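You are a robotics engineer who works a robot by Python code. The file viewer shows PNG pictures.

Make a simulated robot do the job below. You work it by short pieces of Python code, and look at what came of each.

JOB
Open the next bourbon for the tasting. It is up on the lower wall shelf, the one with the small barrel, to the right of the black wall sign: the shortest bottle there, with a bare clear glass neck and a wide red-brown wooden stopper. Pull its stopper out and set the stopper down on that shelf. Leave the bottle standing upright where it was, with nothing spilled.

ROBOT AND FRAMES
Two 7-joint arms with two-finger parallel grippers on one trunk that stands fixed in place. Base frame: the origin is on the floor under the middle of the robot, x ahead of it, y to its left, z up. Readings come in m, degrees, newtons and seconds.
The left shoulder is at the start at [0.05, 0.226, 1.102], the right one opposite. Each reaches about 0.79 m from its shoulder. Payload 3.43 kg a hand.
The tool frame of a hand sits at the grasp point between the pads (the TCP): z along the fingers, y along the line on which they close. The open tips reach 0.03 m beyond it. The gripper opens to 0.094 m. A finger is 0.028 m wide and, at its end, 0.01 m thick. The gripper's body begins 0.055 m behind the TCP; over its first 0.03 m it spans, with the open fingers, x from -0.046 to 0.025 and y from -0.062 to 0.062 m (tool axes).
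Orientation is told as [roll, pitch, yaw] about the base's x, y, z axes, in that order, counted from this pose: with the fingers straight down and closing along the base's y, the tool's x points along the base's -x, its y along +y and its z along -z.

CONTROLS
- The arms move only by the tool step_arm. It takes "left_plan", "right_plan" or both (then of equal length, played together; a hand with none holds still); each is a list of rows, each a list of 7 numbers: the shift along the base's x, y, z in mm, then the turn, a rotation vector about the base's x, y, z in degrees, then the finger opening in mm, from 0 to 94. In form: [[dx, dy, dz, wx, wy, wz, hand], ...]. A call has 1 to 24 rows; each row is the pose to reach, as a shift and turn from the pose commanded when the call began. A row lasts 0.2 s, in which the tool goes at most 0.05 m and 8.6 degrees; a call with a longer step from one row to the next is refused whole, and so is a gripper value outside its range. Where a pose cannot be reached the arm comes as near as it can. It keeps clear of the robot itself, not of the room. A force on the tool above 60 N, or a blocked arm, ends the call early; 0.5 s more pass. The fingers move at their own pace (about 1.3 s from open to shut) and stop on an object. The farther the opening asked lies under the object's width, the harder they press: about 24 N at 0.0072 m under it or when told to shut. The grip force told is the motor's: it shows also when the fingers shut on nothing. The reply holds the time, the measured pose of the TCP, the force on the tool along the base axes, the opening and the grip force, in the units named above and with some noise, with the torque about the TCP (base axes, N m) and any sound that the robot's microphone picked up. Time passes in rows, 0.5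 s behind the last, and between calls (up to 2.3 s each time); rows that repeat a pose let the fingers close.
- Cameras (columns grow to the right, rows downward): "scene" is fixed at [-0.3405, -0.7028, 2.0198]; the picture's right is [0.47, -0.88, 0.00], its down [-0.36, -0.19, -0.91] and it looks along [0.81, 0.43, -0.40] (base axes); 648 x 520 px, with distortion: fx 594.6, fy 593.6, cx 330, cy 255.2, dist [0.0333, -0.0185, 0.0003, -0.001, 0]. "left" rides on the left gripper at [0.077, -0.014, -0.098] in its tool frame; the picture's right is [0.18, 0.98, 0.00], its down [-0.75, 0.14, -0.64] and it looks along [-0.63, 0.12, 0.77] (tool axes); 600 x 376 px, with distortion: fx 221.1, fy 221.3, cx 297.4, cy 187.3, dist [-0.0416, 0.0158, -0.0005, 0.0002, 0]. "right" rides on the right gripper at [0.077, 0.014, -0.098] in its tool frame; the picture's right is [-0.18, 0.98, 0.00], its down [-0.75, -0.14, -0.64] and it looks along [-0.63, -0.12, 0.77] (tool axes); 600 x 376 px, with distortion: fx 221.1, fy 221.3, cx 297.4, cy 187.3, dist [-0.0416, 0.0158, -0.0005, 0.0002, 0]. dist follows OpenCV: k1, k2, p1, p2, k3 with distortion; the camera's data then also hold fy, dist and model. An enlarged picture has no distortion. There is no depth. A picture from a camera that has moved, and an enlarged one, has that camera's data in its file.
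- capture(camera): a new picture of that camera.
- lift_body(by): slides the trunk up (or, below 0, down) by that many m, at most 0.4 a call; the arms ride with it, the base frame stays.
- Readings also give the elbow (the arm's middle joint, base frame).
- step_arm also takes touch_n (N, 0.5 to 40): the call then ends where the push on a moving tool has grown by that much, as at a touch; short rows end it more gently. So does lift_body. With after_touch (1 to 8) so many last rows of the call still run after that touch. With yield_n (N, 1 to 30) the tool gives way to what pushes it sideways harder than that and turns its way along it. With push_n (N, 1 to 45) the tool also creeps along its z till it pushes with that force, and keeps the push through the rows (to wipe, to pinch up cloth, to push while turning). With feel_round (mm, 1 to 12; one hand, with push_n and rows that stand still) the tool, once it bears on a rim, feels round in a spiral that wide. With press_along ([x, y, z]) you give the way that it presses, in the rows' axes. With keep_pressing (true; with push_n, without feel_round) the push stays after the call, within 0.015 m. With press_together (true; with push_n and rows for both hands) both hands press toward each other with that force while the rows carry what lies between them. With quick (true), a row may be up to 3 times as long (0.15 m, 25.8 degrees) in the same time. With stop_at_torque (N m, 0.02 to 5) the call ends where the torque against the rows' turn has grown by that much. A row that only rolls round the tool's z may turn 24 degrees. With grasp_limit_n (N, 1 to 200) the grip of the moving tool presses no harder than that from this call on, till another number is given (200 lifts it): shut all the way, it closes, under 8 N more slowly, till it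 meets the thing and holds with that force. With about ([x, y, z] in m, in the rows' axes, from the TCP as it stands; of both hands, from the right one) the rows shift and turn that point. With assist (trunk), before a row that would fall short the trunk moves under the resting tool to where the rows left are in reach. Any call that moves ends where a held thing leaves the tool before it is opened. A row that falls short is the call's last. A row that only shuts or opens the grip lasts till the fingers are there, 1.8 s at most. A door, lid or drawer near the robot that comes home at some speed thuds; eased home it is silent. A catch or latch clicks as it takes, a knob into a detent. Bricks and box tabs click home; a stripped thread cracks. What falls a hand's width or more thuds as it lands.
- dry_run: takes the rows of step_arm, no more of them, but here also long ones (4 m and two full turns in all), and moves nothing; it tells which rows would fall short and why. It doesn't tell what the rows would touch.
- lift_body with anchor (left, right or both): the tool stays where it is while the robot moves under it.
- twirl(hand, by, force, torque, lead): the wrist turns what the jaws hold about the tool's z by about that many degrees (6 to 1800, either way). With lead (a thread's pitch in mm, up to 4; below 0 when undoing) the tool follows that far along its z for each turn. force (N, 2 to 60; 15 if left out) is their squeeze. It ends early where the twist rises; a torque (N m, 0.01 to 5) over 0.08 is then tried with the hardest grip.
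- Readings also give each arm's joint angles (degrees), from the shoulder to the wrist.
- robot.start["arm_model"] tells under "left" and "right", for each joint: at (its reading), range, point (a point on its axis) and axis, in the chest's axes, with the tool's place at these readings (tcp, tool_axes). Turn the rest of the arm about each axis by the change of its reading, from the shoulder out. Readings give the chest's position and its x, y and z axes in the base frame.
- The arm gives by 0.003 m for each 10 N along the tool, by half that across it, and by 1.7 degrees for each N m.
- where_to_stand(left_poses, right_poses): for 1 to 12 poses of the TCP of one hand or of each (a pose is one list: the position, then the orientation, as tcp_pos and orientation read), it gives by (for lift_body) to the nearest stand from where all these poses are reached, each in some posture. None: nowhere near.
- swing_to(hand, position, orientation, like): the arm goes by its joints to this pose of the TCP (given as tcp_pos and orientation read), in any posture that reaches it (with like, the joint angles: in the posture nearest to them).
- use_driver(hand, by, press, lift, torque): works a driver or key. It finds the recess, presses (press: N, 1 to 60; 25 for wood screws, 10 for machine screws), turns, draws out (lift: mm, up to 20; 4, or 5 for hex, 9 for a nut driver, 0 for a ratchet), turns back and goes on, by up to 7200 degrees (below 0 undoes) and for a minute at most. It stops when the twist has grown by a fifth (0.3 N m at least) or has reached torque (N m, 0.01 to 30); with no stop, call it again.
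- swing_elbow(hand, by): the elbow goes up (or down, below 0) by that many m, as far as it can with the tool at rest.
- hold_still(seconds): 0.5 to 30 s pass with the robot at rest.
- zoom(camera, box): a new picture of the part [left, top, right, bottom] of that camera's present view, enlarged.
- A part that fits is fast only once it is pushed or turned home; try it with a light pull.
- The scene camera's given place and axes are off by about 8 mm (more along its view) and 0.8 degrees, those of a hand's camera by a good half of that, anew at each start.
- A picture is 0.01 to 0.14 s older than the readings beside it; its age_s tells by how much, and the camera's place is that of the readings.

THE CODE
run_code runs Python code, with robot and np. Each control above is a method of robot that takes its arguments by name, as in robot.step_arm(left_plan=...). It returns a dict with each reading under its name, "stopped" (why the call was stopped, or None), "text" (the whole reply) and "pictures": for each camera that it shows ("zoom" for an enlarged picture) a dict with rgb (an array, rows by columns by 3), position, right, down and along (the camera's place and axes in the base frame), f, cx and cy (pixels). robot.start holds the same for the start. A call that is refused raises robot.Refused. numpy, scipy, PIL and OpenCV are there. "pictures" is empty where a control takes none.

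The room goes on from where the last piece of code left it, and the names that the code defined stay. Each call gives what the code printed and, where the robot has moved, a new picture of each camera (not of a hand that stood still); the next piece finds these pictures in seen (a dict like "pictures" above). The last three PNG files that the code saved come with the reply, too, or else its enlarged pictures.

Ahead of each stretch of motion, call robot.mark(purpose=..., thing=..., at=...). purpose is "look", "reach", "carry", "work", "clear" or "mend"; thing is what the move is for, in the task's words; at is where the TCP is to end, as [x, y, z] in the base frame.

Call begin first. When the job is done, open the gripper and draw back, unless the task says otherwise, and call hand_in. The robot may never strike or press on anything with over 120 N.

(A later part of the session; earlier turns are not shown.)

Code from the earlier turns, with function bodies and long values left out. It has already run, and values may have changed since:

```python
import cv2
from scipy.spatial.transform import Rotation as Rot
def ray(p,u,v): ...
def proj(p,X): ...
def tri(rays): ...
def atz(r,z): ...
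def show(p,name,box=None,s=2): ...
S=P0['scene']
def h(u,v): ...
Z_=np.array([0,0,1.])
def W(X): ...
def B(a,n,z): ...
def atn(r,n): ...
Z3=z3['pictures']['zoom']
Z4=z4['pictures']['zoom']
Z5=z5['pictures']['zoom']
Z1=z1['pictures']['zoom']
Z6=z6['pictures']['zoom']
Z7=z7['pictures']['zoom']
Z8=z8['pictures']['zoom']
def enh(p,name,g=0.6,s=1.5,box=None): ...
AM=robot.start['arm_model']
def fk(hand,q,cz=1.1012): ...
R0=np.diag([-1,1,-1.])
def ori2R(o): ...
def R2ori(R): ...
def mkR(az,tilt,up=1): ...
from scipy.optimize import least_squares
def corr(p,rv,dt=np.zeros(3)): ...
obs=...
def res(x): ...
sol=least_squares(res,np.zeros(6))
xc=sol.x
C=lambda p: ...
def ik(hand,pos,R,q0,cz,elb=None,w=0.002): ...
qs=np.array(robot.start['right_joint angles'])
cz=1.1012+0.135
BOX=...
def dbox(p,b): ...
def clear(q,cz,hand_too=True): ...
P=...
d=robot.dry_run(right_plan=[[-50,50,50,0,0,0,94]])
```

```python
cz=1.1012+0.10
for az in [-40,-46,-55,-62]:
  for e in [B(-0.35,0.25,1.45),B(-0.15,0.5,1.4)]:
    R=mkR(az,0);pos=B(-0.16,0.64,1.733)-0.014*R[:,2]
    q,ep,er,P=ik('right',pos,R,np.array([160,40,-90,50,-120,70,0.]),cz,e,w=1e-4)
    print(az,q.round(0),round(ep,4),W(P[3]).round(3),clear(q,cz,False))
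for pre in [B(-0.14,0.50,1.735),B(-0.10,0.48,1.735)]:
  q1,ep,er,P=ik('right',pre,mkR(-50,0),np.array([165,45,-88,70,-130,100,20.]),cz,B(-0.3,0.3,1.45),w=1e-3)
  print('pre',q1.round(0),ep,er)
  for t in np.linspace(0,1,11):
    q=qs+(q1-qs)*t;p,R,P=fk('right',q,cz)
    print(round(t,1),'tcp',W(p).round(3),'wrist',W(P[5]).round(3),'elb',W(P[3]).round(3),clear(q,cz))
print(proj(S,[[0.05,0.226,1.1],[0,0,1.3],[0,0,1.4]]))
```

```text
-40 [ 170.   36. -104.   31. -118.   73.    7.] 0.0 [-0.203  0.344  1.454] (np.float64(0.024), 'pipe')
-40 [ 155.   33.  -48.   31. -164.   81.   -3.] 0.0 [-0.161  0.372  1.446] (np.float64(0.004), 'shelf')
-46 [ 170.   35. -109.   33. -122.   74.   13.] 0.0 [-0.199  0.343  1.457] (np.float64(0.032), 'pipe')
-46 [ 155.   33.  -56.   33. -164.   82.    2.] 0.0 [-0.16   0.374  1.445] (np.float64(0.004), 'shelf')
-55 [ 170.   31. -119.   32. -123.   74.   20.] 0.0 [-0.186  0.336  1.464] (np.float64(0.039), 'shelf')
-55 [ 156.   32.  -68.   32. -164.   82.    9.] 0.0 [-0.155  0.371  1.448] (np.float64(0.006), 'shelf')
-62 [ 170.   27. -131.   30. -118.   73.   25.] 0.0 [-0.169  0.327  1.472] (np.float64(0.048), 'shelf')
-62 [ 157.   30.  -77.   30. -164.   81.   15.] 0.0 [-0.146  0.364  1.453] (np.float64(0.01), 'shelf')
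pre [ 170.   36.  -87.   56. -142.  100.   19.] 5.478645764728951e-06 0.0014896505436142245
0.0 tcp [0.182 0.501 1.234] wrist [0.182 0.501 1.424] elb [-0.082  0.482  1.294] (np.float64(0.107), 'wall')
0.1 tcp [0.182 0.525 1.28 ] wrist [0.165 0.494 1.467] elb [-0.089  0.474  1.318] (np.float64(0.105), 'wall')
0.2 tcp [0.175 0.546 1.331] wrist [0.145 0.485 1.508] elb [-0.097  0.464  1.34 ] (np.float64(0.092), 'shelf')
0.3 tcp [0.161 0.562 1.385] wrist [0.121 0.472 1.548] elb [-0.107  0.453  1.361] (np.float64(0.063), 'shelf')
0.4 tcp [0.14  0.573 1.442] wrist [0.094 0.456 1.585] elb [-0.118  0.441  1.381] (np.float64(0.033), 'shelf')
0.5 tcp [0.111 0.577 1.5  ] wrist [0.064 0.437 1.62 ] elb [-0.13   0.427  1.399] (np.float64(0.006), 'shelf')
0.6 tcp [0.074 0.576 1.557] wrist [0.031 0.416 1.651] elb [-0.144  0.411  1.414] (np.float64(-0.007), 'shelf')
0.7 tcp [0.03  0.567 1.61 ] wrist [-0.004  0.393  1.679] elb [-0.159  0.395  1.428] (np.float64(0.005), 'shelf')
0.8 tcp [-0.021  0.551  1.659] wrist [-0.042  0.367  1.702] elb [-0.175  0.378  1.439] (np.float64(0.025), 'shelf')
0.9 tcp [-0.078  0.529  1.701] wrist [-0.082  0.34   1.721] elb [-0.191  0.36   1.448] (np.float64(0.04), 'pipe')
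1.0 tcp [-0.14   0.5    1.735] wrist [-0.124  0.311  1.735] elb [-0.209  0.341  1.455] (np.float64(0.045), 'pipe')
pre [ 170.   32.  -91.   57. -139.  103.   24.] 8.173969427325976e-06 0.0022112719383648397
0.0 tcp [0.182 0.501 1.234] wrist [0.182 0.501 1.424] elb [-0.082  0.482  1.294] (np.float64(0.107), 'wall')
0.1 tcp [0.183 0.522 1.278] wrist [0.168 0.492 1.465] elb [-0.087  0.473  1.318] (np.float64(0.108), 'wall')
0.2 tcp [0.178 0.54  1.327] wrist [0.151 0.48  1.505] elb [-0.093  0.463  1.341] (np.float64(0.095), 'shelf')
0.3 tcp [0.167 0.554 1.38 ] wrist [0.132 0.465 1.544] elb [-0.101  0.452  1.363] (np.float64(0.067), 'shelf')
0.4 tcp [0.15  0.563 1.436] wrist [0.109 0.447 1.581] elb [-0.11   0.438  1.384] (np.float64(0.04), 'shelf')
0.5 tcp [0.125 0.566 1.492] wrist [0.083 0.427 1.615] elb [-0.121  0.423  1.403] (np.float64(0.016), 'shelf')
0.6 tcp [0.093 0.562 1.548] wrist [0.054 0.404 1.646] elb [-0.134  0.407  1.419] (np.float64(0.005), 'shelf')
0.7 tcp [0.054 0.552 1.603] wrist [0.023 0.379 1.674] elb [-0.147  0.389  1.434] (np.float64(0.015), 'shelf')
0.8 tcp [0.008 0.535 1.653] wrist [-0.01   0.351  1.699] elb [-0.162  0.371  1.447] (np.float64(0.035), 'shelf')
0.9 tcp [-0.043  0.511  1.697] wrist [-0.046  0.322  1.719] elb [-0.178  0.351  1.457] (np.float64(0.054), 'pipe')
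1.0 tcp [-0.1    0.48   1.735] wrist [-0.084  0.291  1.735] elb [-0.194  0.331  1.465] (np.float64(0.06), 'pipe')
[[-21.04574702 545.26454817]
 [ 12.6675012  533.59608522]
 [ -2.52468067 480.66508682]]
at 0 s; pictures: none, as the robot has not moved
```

```python
cz=1.1012
for pre,az in [(B(-0.125,0.48,1.635),-52),(B(-0.115,0.46,1.64),-52),(B(-0.12,0.45,1.65),-52)]:
  q1,ep,er,P=ik('right',pre,mkR(az,0),np.array([165,35,-88,60,-135,100,20.]),cz,None,w=1e-3)
  print('pre',q1.round(0),ep,er,'after lift',clear(q1,cz+0.1))
  p0=fk('right',qs,cz)[0]
  for t in np.linspace(0,1,11):
    q=qs+(q1-qs)*t;p,R,P=fk('right',q,cz)
    dl=np.linalg.norm(np.cross(p-p0,(pre-p0)/np.linalg.norm(pre-p0)))
    print(round(t,1),'tcp',W(p).round(3),'wrist',W(P[5]).round(3),'elb',W(P[3]).round(3),clear(q,cz),round(dl,3))
print(R2ori(mkR(-52,0)),R2ori(mkR(-52,1)))
```

```text
pre [ 170.   34.  -88.   58. -143.  104.   21.] 1.8786022534942103e-09 6.098822913169133e-07 after lift (np.float64(0.053), 'pipe')
0.0 tcp [0.182 0.501 1.134] wrist [0.182 0.501 1.324] elb [-0.082  0.482  1.194] (np.float64(0.107), 'wall') 0.0
0.1 tcp [0.182 0.524 1.179] wrist [0.166 0.492 1.366] elb [-0.088  0.474  1.218] (np.float64(0.107), 'wall') 0.034
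0.2 tcp [0.176 0.543 1.23 ] wrist [0.148 0.481 1.407] elb [-0.095  0.464  1.241] (np.float64(0.111), 'wall') 0.063
0.3 tcp [0.163 0.557 1.284] wrist [0.126 0.466 1.447] elb [-0.103  0.452  1.263] (np.float64(0.089), 'wall') 0.087
0.4 tcp [0.142 0.566 1.341] wrist [0.102 0.448 1.484] elb [-0.113  0.439  1.283] (np.float64(0.066), 'wall') 0.104
0.5 tcp [0.115 0.569 1.398] wrist [0.074 0.428 1.518] elb [-0.125  0.425  1.301] (np.float64(0.056), 'wall') 0.112
0.6 tcp [0.08  0.565 1.455] wrist [0.043 0.405 1.55 ] elb [-0.138  0.409  1.318] (np.float64(0.058), 'shelf') 0.111
0.7 tcp [0.038 0.554 1.509] wrist [0.01  0.379 1.577] elb [-0.152  0.392  1.332] (np.float64(0.044), 'shelf') 0.099
0.8 tcp [-0.011  0.536  1.558] wrist [-0.025  0.352  1.601] elb [-0.168  0.373  1.344] (np.float64(0.049), 'shelf') 0.077
0.9 tcp [-0.066  0.511  1.6  ] wrist [-0.063  0.322  1.62 ] elb [-0.184  0.354  1.354] (np.float64(0.049), 'shelf') 0.043
1.0 tcp [-0.125  0.48   1.635] wrist [-0.102  0.291  1.635] elb [-0.2    0.335  1.361] (np.float64(0.074), 'shelf') 0.0
pre [ 170.   31.  -86.   57. -144.  106.   21.] 3.335409147333804e-09 9.835694495403793e-07 after lift (np.float64(0.065), 'pipe')
0.0 tcp [0.182 0.501 1.134] wrist [0.182 0.501 1.324] elb [-0.082  0.482  1.194] (np.float64(0.107), 'wall') 0.0
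0.1 tcp [0.183 0.523 1.18 ] wrist [0.168 0.491 1.367] elb [-0.086  0.473  1.219] (np.float64(0.108), 'wall') 0.034
0.2 tcp [0.177 0.54  1.232] wrist [0.15  0.477 1.409] elb [-0.092  0.463  1.242] (np.float64(0.114), 'wall') 0.064
0.3 tcp [0.165 0.553 1.287] wrist [0.13  0.461 1.449] elb [-0.099  0.451  1.264] (np.float64(0.093), 'wall') 0.088
0.4 tcp [0.146 0.56  1.345] wrist [0.106 0.441 1.487] elb [-0.108  0.437  1.285] (np.float64(0.073), 'wall') 0.105
0.5 tcp [0.119 0.561 1.403] wrist [0.079 0.419 1.522] elb [-0.119  0.422  1.304] (np.float64(0.065), 'wall') 0.113
0.6 tcp [0.085 0.555 1.46 ] wrist [0.049 0.394 1.554] elb [-0.131  0.405  1.322] (np.float64(0.063), 'shelf') 0.112
0.7 tcp [0.044 0.541 1.514] wrist [0.017 0.366 1.582] elb [-0.145  0.387  1.337] (np.float64(0.052), 'shelf') 0.1
0.8 tcp [-0.004  0.521  1.563] wrist [-0.017  0.336  1.606] elb [-0.159  0.367  1.35 ] (np.float64(0.059), 'shelf') 0.077
0.9 tcp [-0.057  0.494  1.605] wrist [-0.054  0.305  1.625] elb [-0.175  0.347  1.36 ] (np.float64(0.062), 'shelf') 0.044
1.0 tcp [-0.115  0.46   1.64 ] wrist [-0.092  0.271  1.64 ] elb [-0.191  0.326  1.368] (np.float64(0.089), 'pipe') 0.0
pre [ 170.   29.  -83.   53. -147.  106.   18.] 7.652340799665337e-09 2.007842169816303e-06 after lift (np.float64(0.077), 'pipe')
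0.0 tcp [0.182 0.501 1.134] wrist [0.182 0.501 1.324] elb [-0.082  0.482  1.194] (np.float64(0.107), 'wall') 0.0
0.1 tcp [0.184 0.523 1.182] wrist [0.168 0.491 1.369] elb [-0.085  0.473  1.219] (np.float64(0.108), 'wall') 0.037
0.2 tcp [0.179 0.541 1.236] wrist [0.151 0.477 1.413] elb [-0.09   0.462  1.243] (np.float64(0.113), 'wall') 0.068
0.3 tcp [0.168 0.553 1.293] wrist [0.13  0.46  1.455] elb [-0.096  0.45   1.266] (np.float64(0.094), 'wall') 0.094
0.4 tcp [0.148 0.56  1.353] wrist [0.106 0.44  1.494] elb [-0.104  0.435  1.287] (np.float64(0.074), 'wall') 0.111
0.5 tcp [0.121 0.559 1.413] wrist [0.078 0.416 1.53 ] elb [-0.114  0.419  1.307] (np.float64(0.067), 'wall') 0.12
0.6 tcp [0.086 0.552 1.471] wrist [0.048 0.39  1.563] elb [-0.125  0.401  1.325] (np.float64(0.063), 'shelf') 0.118
0.7 tcp [0.043 0.537 1.526] wrist [0.015 0.361 1.592] elb [-0.138  0.382  1.341] (np.float64(0.054), 'shelf') 0.105
0.8 tcp [-0.006  0.514  1.575] wrist [-0.02   0.33   1.616] elb [-0.152  0.362  1.354] (np.float64(0.063), 'shelf') 0.081
0.9 tcp [-0.061  0.485  1.617] wrist [-0.058  0.296  1.636] elb [-0.167  0.34   1.365] (np.float64(0.075), 'shelf') 0.046
1.0 tcp [-0.12  0.45  1.65] wrist [-0.097  0.261  1.65 ] elb [-0.182  0.318  1.374] (np.float64(0.098), 'pipe') 0.0
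solution.py:74: UserWarning: Gimbal lock detected. Setting third angle to zero since it is not possible to uniquely determine all angles.
[-128.   90.    0.] [2.67166593e-13 8.90000000e+01 1.28000000e+02]
at 0 s; pictures: none, as the robot has not moved
```

```python
import warnings; warnings.filterwarnings('ignore')
LOG=[]
def rep(r,hand='right'):
    global last
    last=r;LOG.append(r)
    R=ori2R(r[hand+'_orientation']);z=R[:,2]
    print('t',r['t'],'stopped',r['stopped'],'| tcpW',W(r[hand+'_tcp_pos']).round(4),'az %.1f tilt %.1f roll %.1f'%(np.degrees(np.arctan2(z[1],z[0])),-np.degrees(np.arcsin(z[2])),np.degrees(np.arcsin(R[2,1]))))
    print('  F',r[hand+'_contact_force'],'M',r[hand+'_moment'],'w',r[hand+'_grip_width'],'g',r[hand+'_grasp_force'])
    print('  q',r[hand+'_joint angles'],'elbW',W(r[hand+'_elbow']).round(3),'chest',r['chest position'],clear(r['right_joint angles'],r['chest position'][2],False))
pre=B(-0.115,0.46,1.64)
q1,ep,er,P=ik('right',pre,mkR(-52,1),np.array([166,31,-80,55,-148,107,19.]),1.1012,None,w=1e-3);print(q1)
robot.mark(purpose='reach',thing='wooden stopper of the bourbon bottle',at=list(map(float,pre)))
r=robot.swing_to(hand='right',position=list(map(float,pre)),orientation=[0,89,128],like=list(map(float,q1)))
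rep(r);print(r['text'])
```

```text
[ 167.57896012   30.05363865  -80.43353208   55.14612533 -148.84975167
  107.75740408   18.52021569]
t 3.5 stopped None | tcpW [-0.1154  0.4596  1.6407] az -52.1 tilt 1.1 roll -0.2
  F [0.5, 0.4, 0.0] M [0.0, 0.06, 0.0] w 0.0939 g 0.1
  q [167.2, 29.8, -79.7, 54.9, -149.7, 108.0, 18.4] elbW [-0.177  0.333  1.366] chest [-0.0004, 0.0001, 1.101] (np.float64(0.092), 'pipe')
t: 3.5
left_tcp_pos: [0.3807, 0.2253, 1.2871]
left_orientation: [-0.1, 0.0, 0.0]
left_contact_force: [-1.9, 0.6, 0.3]
left_moment: [0.0, -0.01, 0.02]
left_grip_width: 0.0944
left_grasp_force: 0.0
left_joint angles: [155.5, 32.9, -119.3, 74.2, 138.3, -115.2, 38.2]
left_elbow: [0.1688, 0.3764, 1.3353]
right_tcp_pos: [0.2434, -0.4066, 1.6407]
right_orientation: [-9.2, 88.9, 118.7]
right_contact_force: [0.5, 0.4, 0.0]
right_moment: [0.0, 0.06, 0.0]
right_grip_width: 0.0939
right_grasp_force: 0.1
right_joint angles: [167.2, 29.8, -79.7, 54.9, -149.7, 108.0, 18.4]
right_elbow: [0.1099, -0.3605, 1.366]
trunk travel left (down, up): [-0.129, 0.138]
chest position: [-0.0004, 0.0001, 1.101]
chest axes: [[1.0, 0.0, 0.0], [0.0, 1.0, 0.0002], [0.0, -0.0002, 1.0]]
at 3 s; pictures: scene, right
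```

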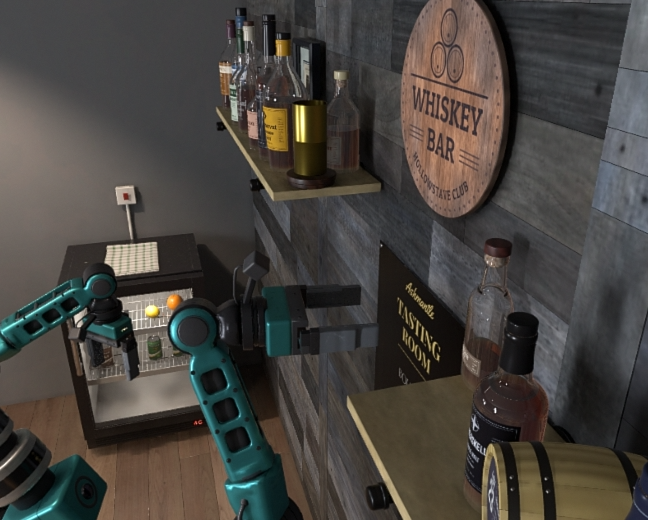

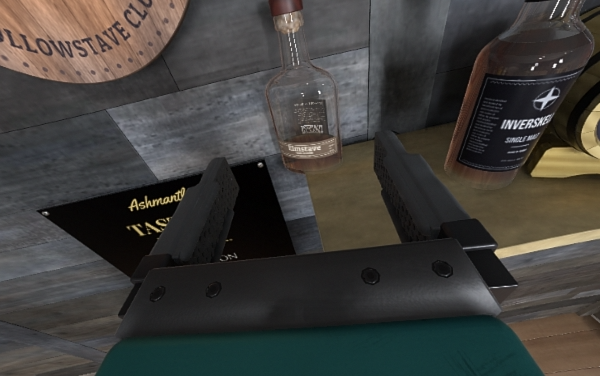

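```python
H1=seen['right'];S1=seen['scene']
def Zm(cam,box): return robot.zoom(camera=cam,box=box)['pictures']['zoom']
H1a=Zm('right',[250,110,390,198]);H1b=Zm('right',[230,0,350,75]);S1a=Zm('scene',[230,240,400,376])
enh(H1a,'a.png',s=2);enh(H1b,'b.png',s=2);enh(S1a,'c.png',s=2)
```

```text
at 3 s; pictures: a.png, b.png, c.png
```

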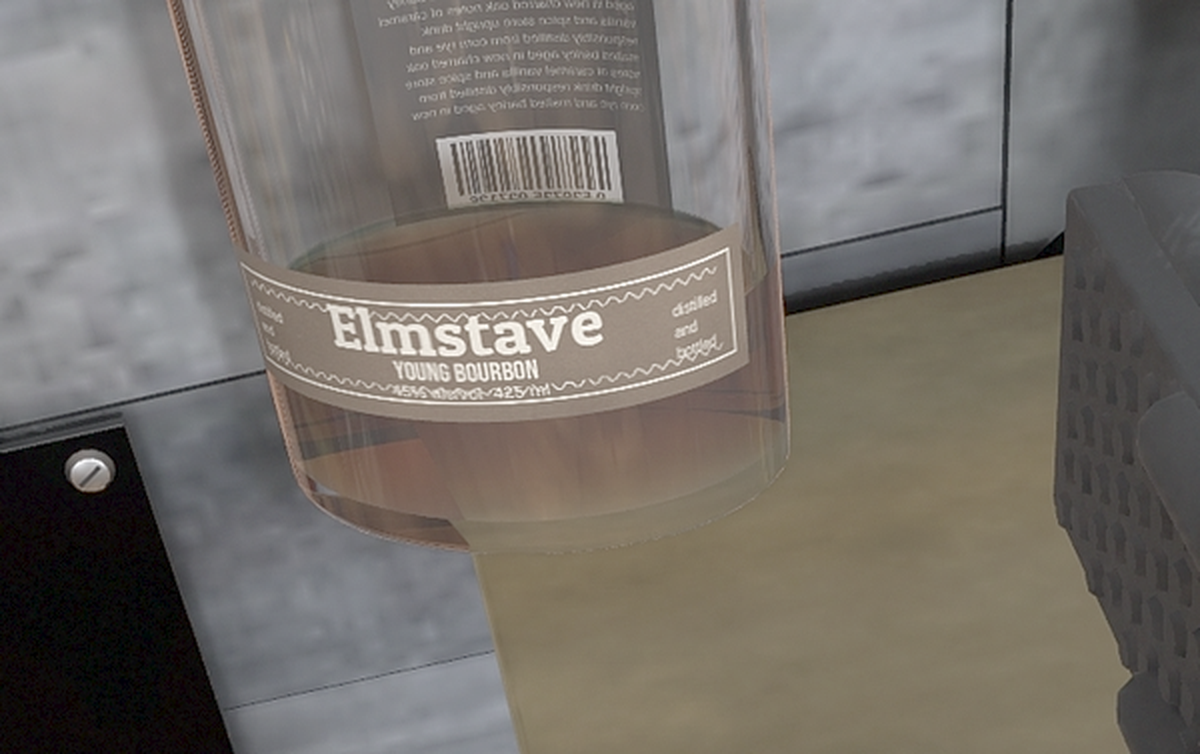

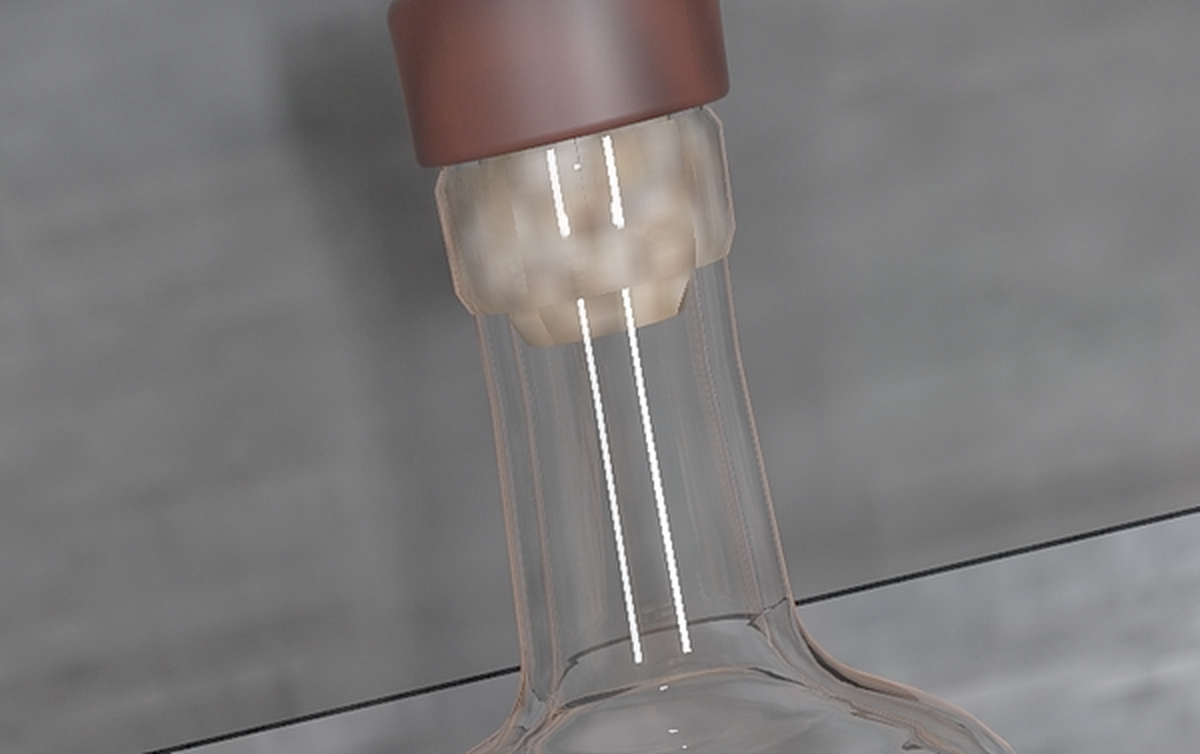

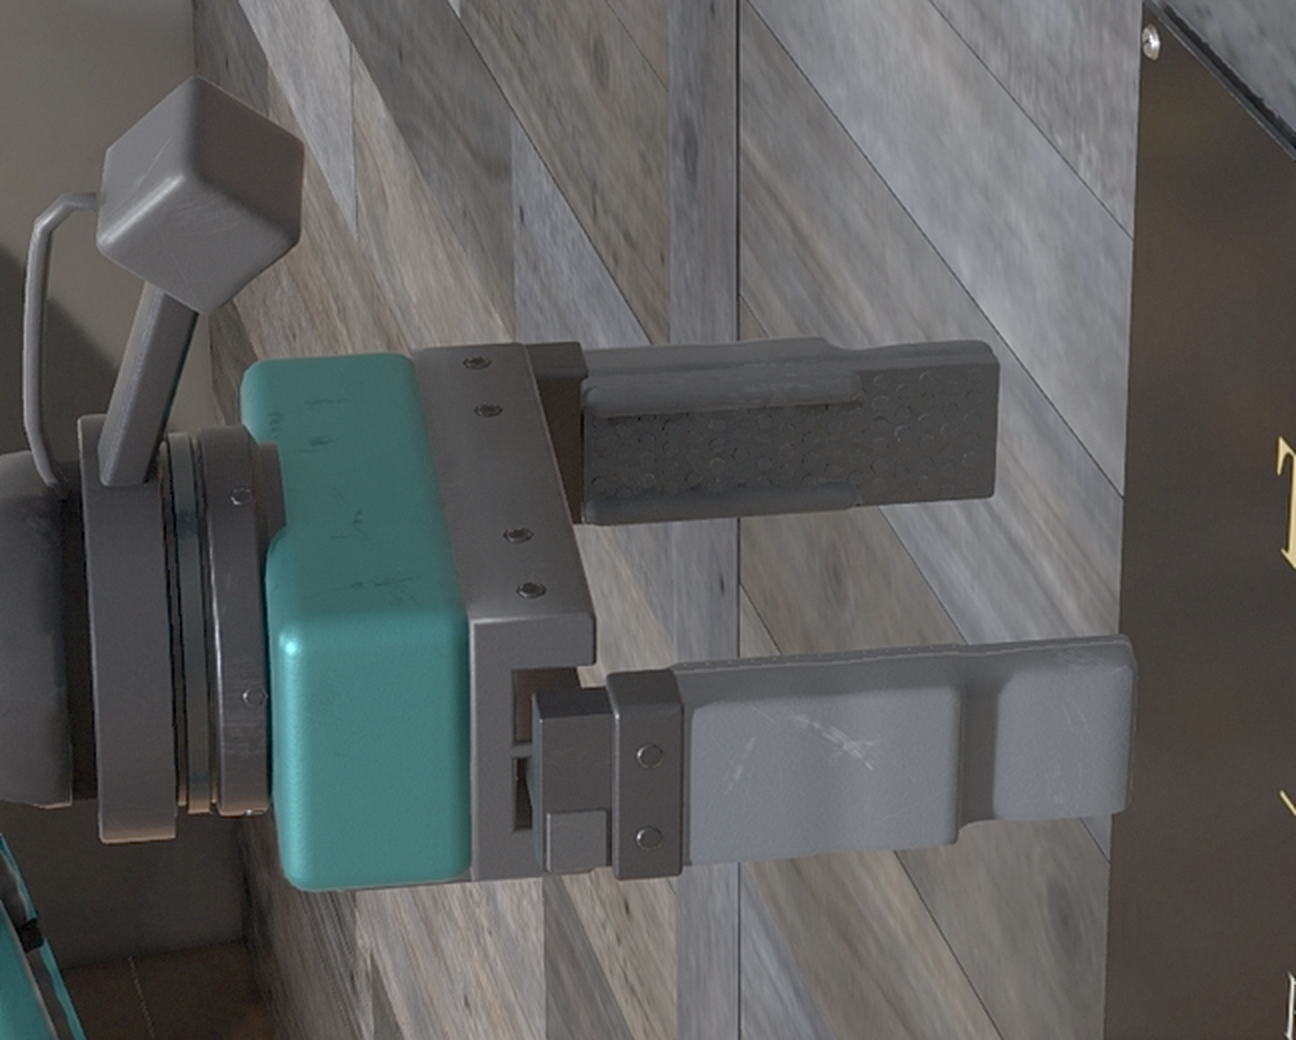

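```python
r1=last
H1c=Zm('right',[180,140,280,203]);H1d=Zm('right',[345,115,445,178]);H1e=Zm('right',[20,170,140,245])
H1f=Zm('right',[440,190,600,290])
def side(ps,name,g=0.6,s=1,cols=2):
    ims=[(np.asarray(p['rgb']).astype(float)/255)**g*255 for p in ps]
    rows=[np.hstack(ims[i:i+cols]) for i in range(0,len(ims),cols)]
    show({'rgb':np.vstack(rows)},name,s=s)
def T(r,v,hand='right'): return np.array(r[hand+'_tcp_pos'])+np.atleast_2d(v)@ori2R(r[hand+'_orientation']).T
def mark(p,X,col=(255,0,0),rad=2):
    a=np.ascontiguousarray(np.asarray(p['rgb']).astype(np.uint8)).copy()
    for u,v in proj(p,X):
        if abs(u)<5000 and abs(v)<5000: cv2.circle(a,(int(round(u)),int(round(v))),rad,col,-1)
    q=dict(p);q['rgb']=a;return q
tips=T(r1,[[sx*0.014,sy*0.047,0.03] for sy in (-1,1) for sx in (1,-1)])
print(proj(H1c,tips),proj(H1d,tips),proj(C(S1a),tips)*2)
side([mark(H1c,tips),mark(H1d,tips),H1e,H1f],'a.png')
enh(mark(C(S1a),tips),'b.png',s=2)
X,e=tri([ray(H1b,575.5/2,131.5/2),ray(C(Z4),318,160)]);print('cap bottom',W(X),e)
```

```text
[[ 266.34151837   52.9250601 ]
 [ 354.88949518  246.58843225]
 [1127.11907345  -96.28203727]
 [1122.33317118  128.70006433]] [[-710.11932313  203.27270899]
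 [-622.5535569   394.78788737]
 [ 141.1101333    55.72067811]
 [ 136.37731822  278.20718571]] [[1012.24649552  357.82217257]
 [1005.43793746  497.66186088]
 [1137.19947923  630.64981669]
 [1127.61406664  782.48256869]]
cap bottom [-0.14185685  0.65019985  1.71338374] [np.float64(0.002526977256805697), np.float64(0.0025269772568055674)]
at 3 s; pictures: a.png, b.png
```

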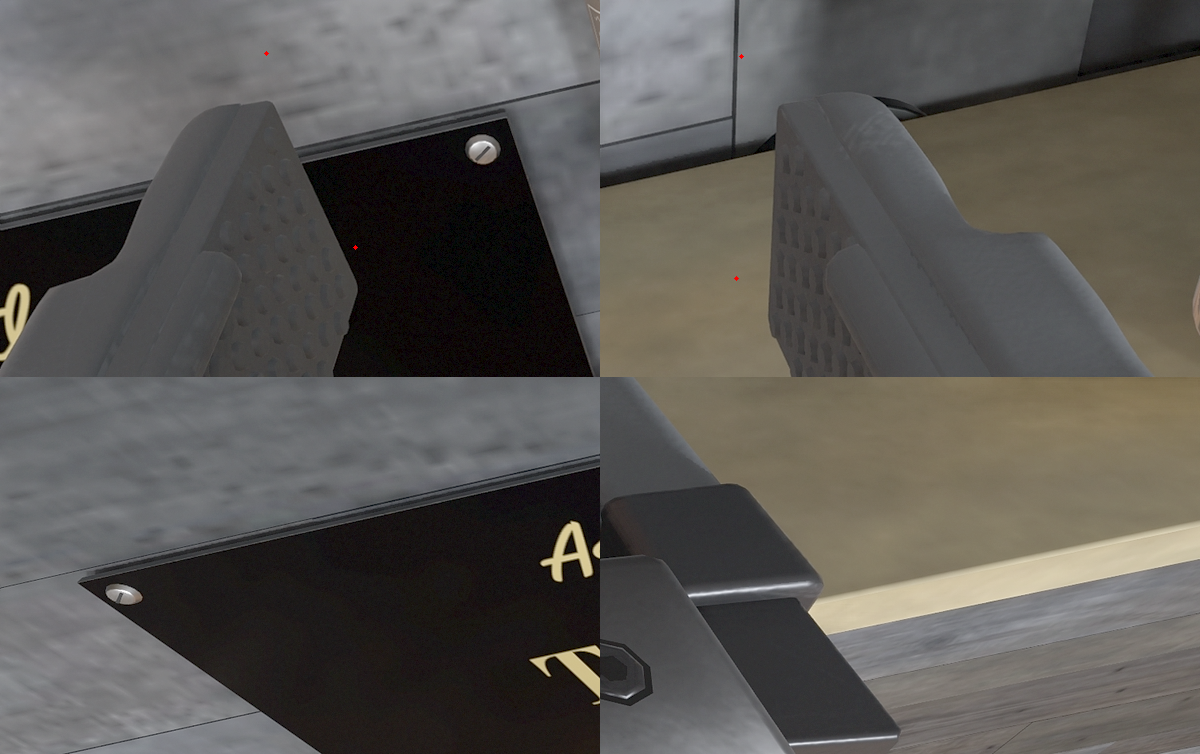

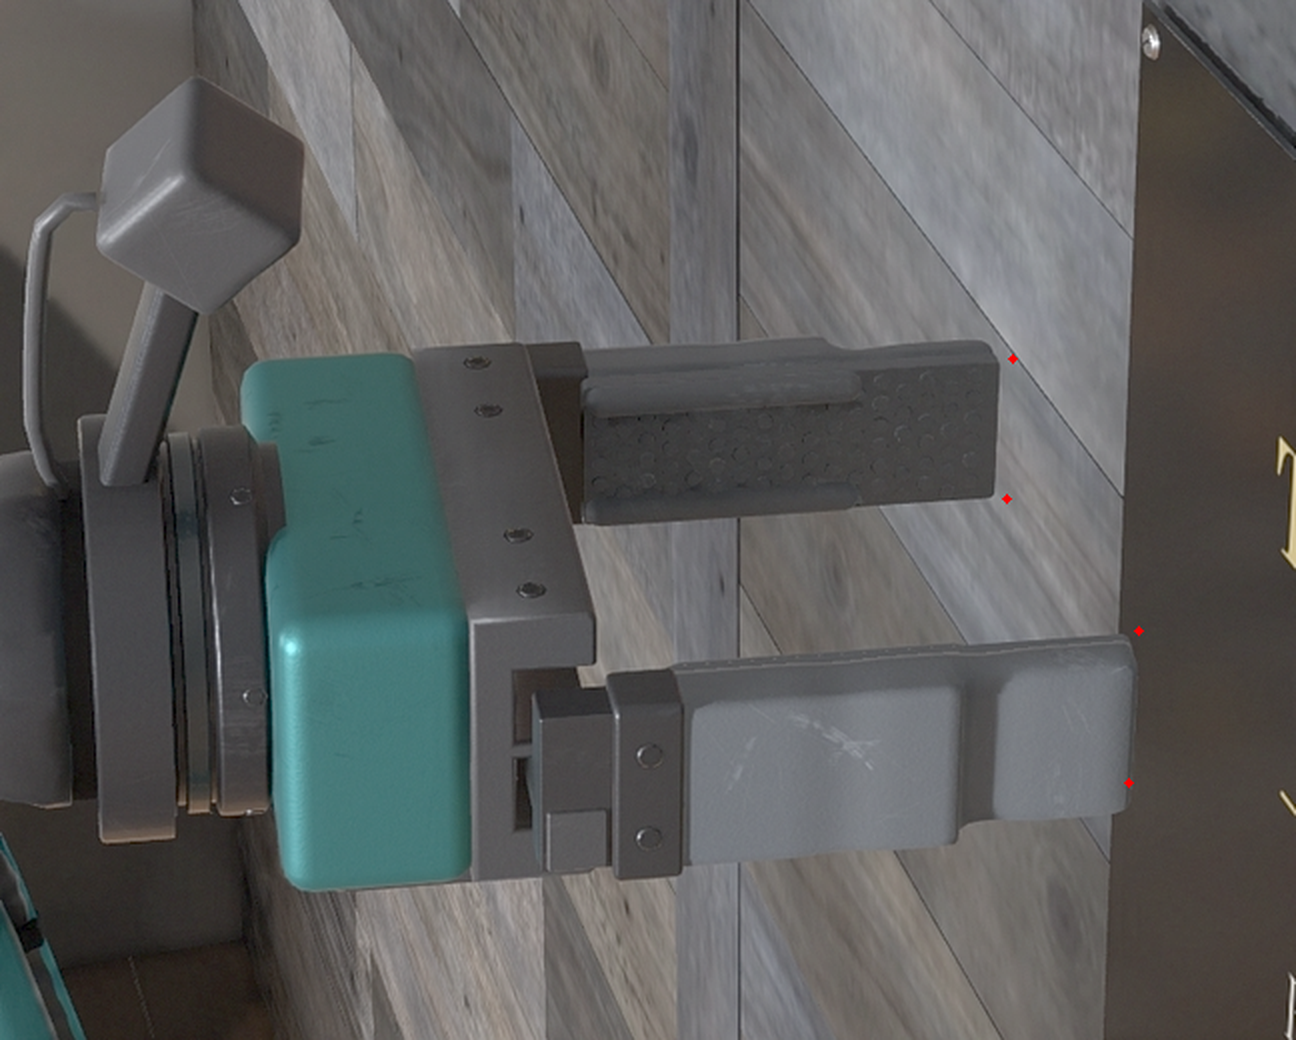

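```python
H1z=[Zm('right',b) for b in ([0,0,200,125],[200,0,400,125],[400,0,600,125],[0,110,200,235],[200,110,400,235],[400,110,600,235])]
robot.mark(purpose='reach',thing='wooden stopper of the bourbon bottle',at=list(map(float,pre+np.array([0,0,0.11]))))
r=robot.lift_body(by=0.11);rep(r);r2=r
H2=robot.capture(camera='right')['pictures']['right']
H2b=Zm('right',[230,40,350,115]);H2a=Zm('right',[250,170,390,258])
enh(H2b,'a.png',s=2);enh(H2a,'b.png',s=2)
```

```text
t 5.3 stopped None | tcpW [-0.1149  0.4594  1.7495] az -52.2 tilt 1.1 roll 0.1
  F [0.7, -0.2, 0.3] M [0.0, 0.01, -0.08] w 0.0939 g 0.1
  q [167.7, 30.0, -80.7, 55.2, -148.7, 108.0, 18.6] elbW [-0.18   0.33   1.477] chest [-0.0009, -0.0006, 1.2126] (np.float64(0.068), 'pipe')
at 5 s; pictures: scene, right, left, a.png, b.png
```

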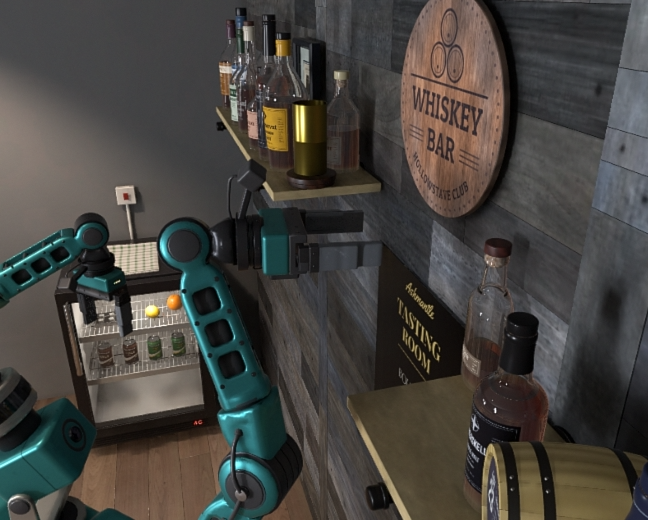

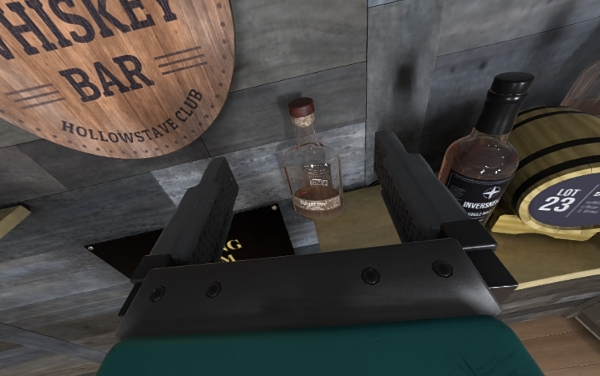

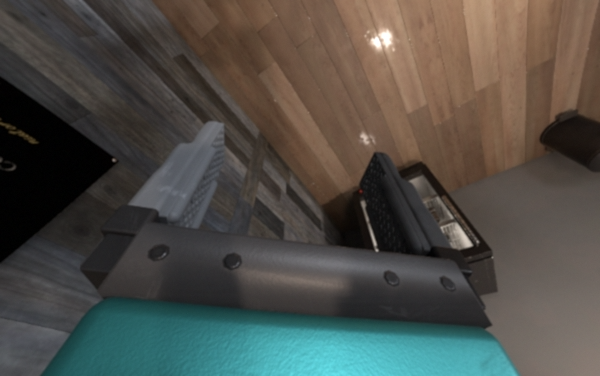

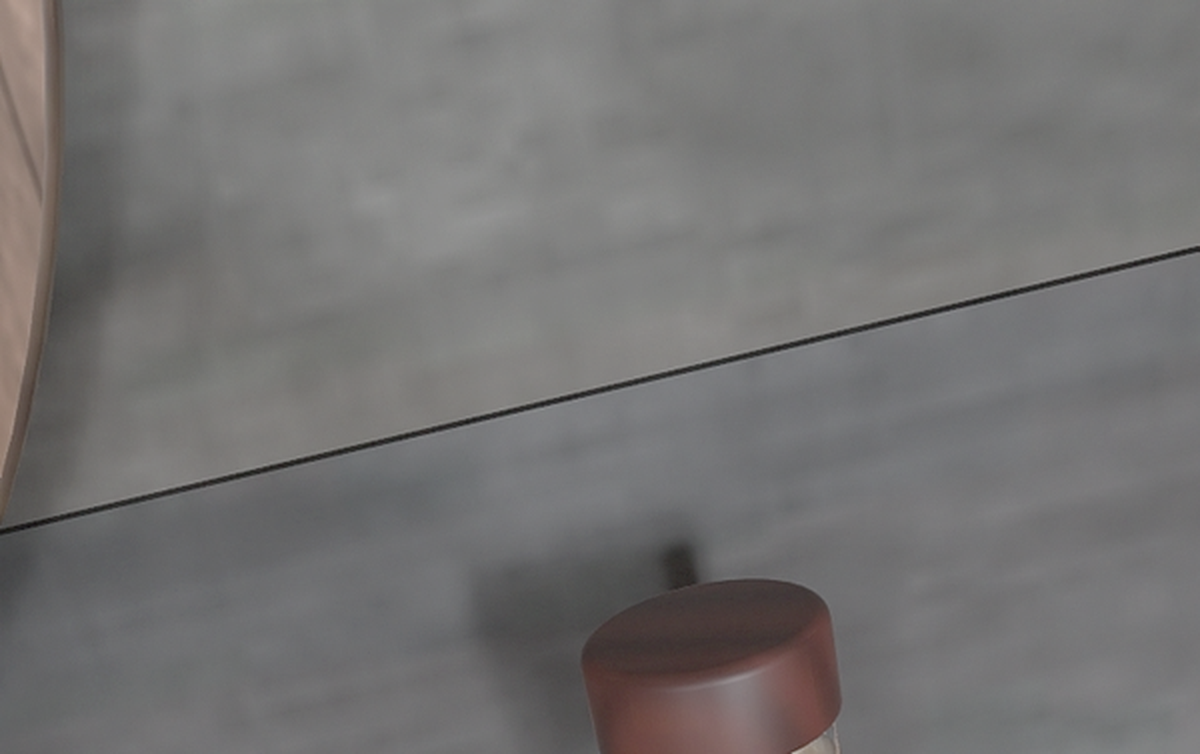

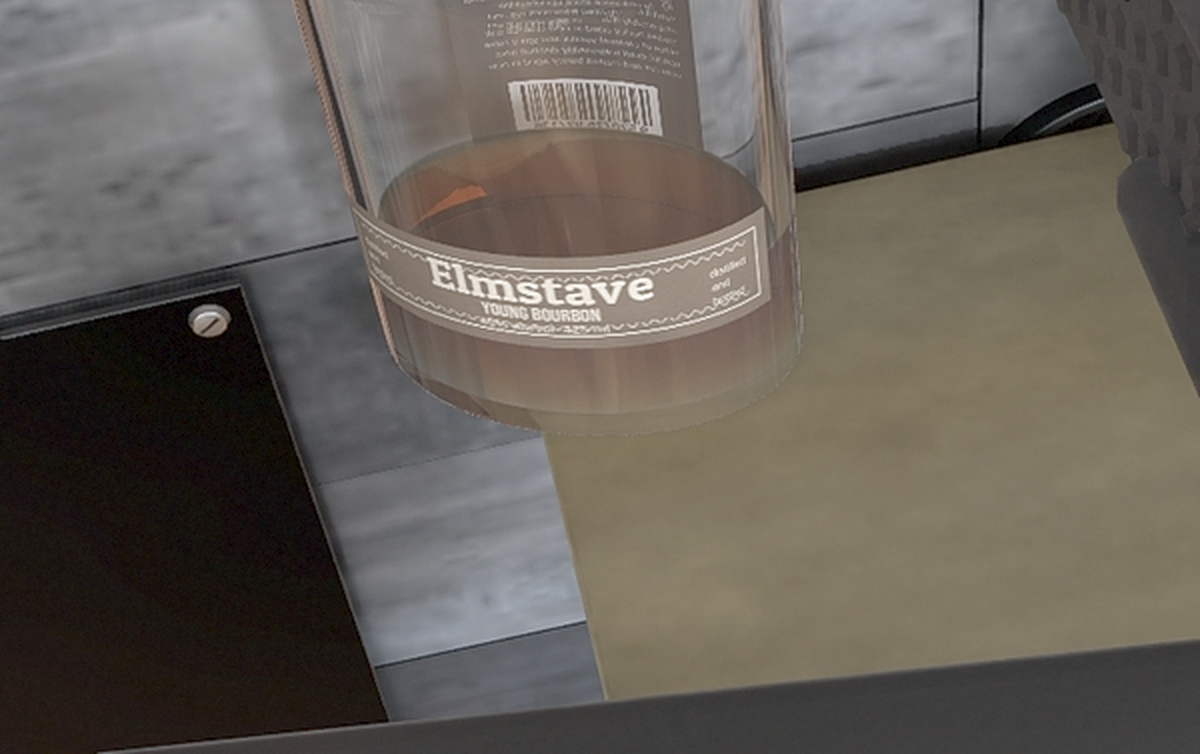

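```python
H2c=Zm('right',[255,88,355,151]);H2e=Zm('right',[60,215,160,278]);H2f=Zm('right',[470,230,600,311]);H2g=Zm('right',[310,30,430,105])
S2a=Zm('scene',[230,170,400,306])
enh(H2c,'a.png',s=2);side([H2e,H2f,H2g,H1z[1]],'b.png');enh(S2a,'c.png',s=2)
```

```text
at 5 s; pictures: a.png, b.png, c.png
```

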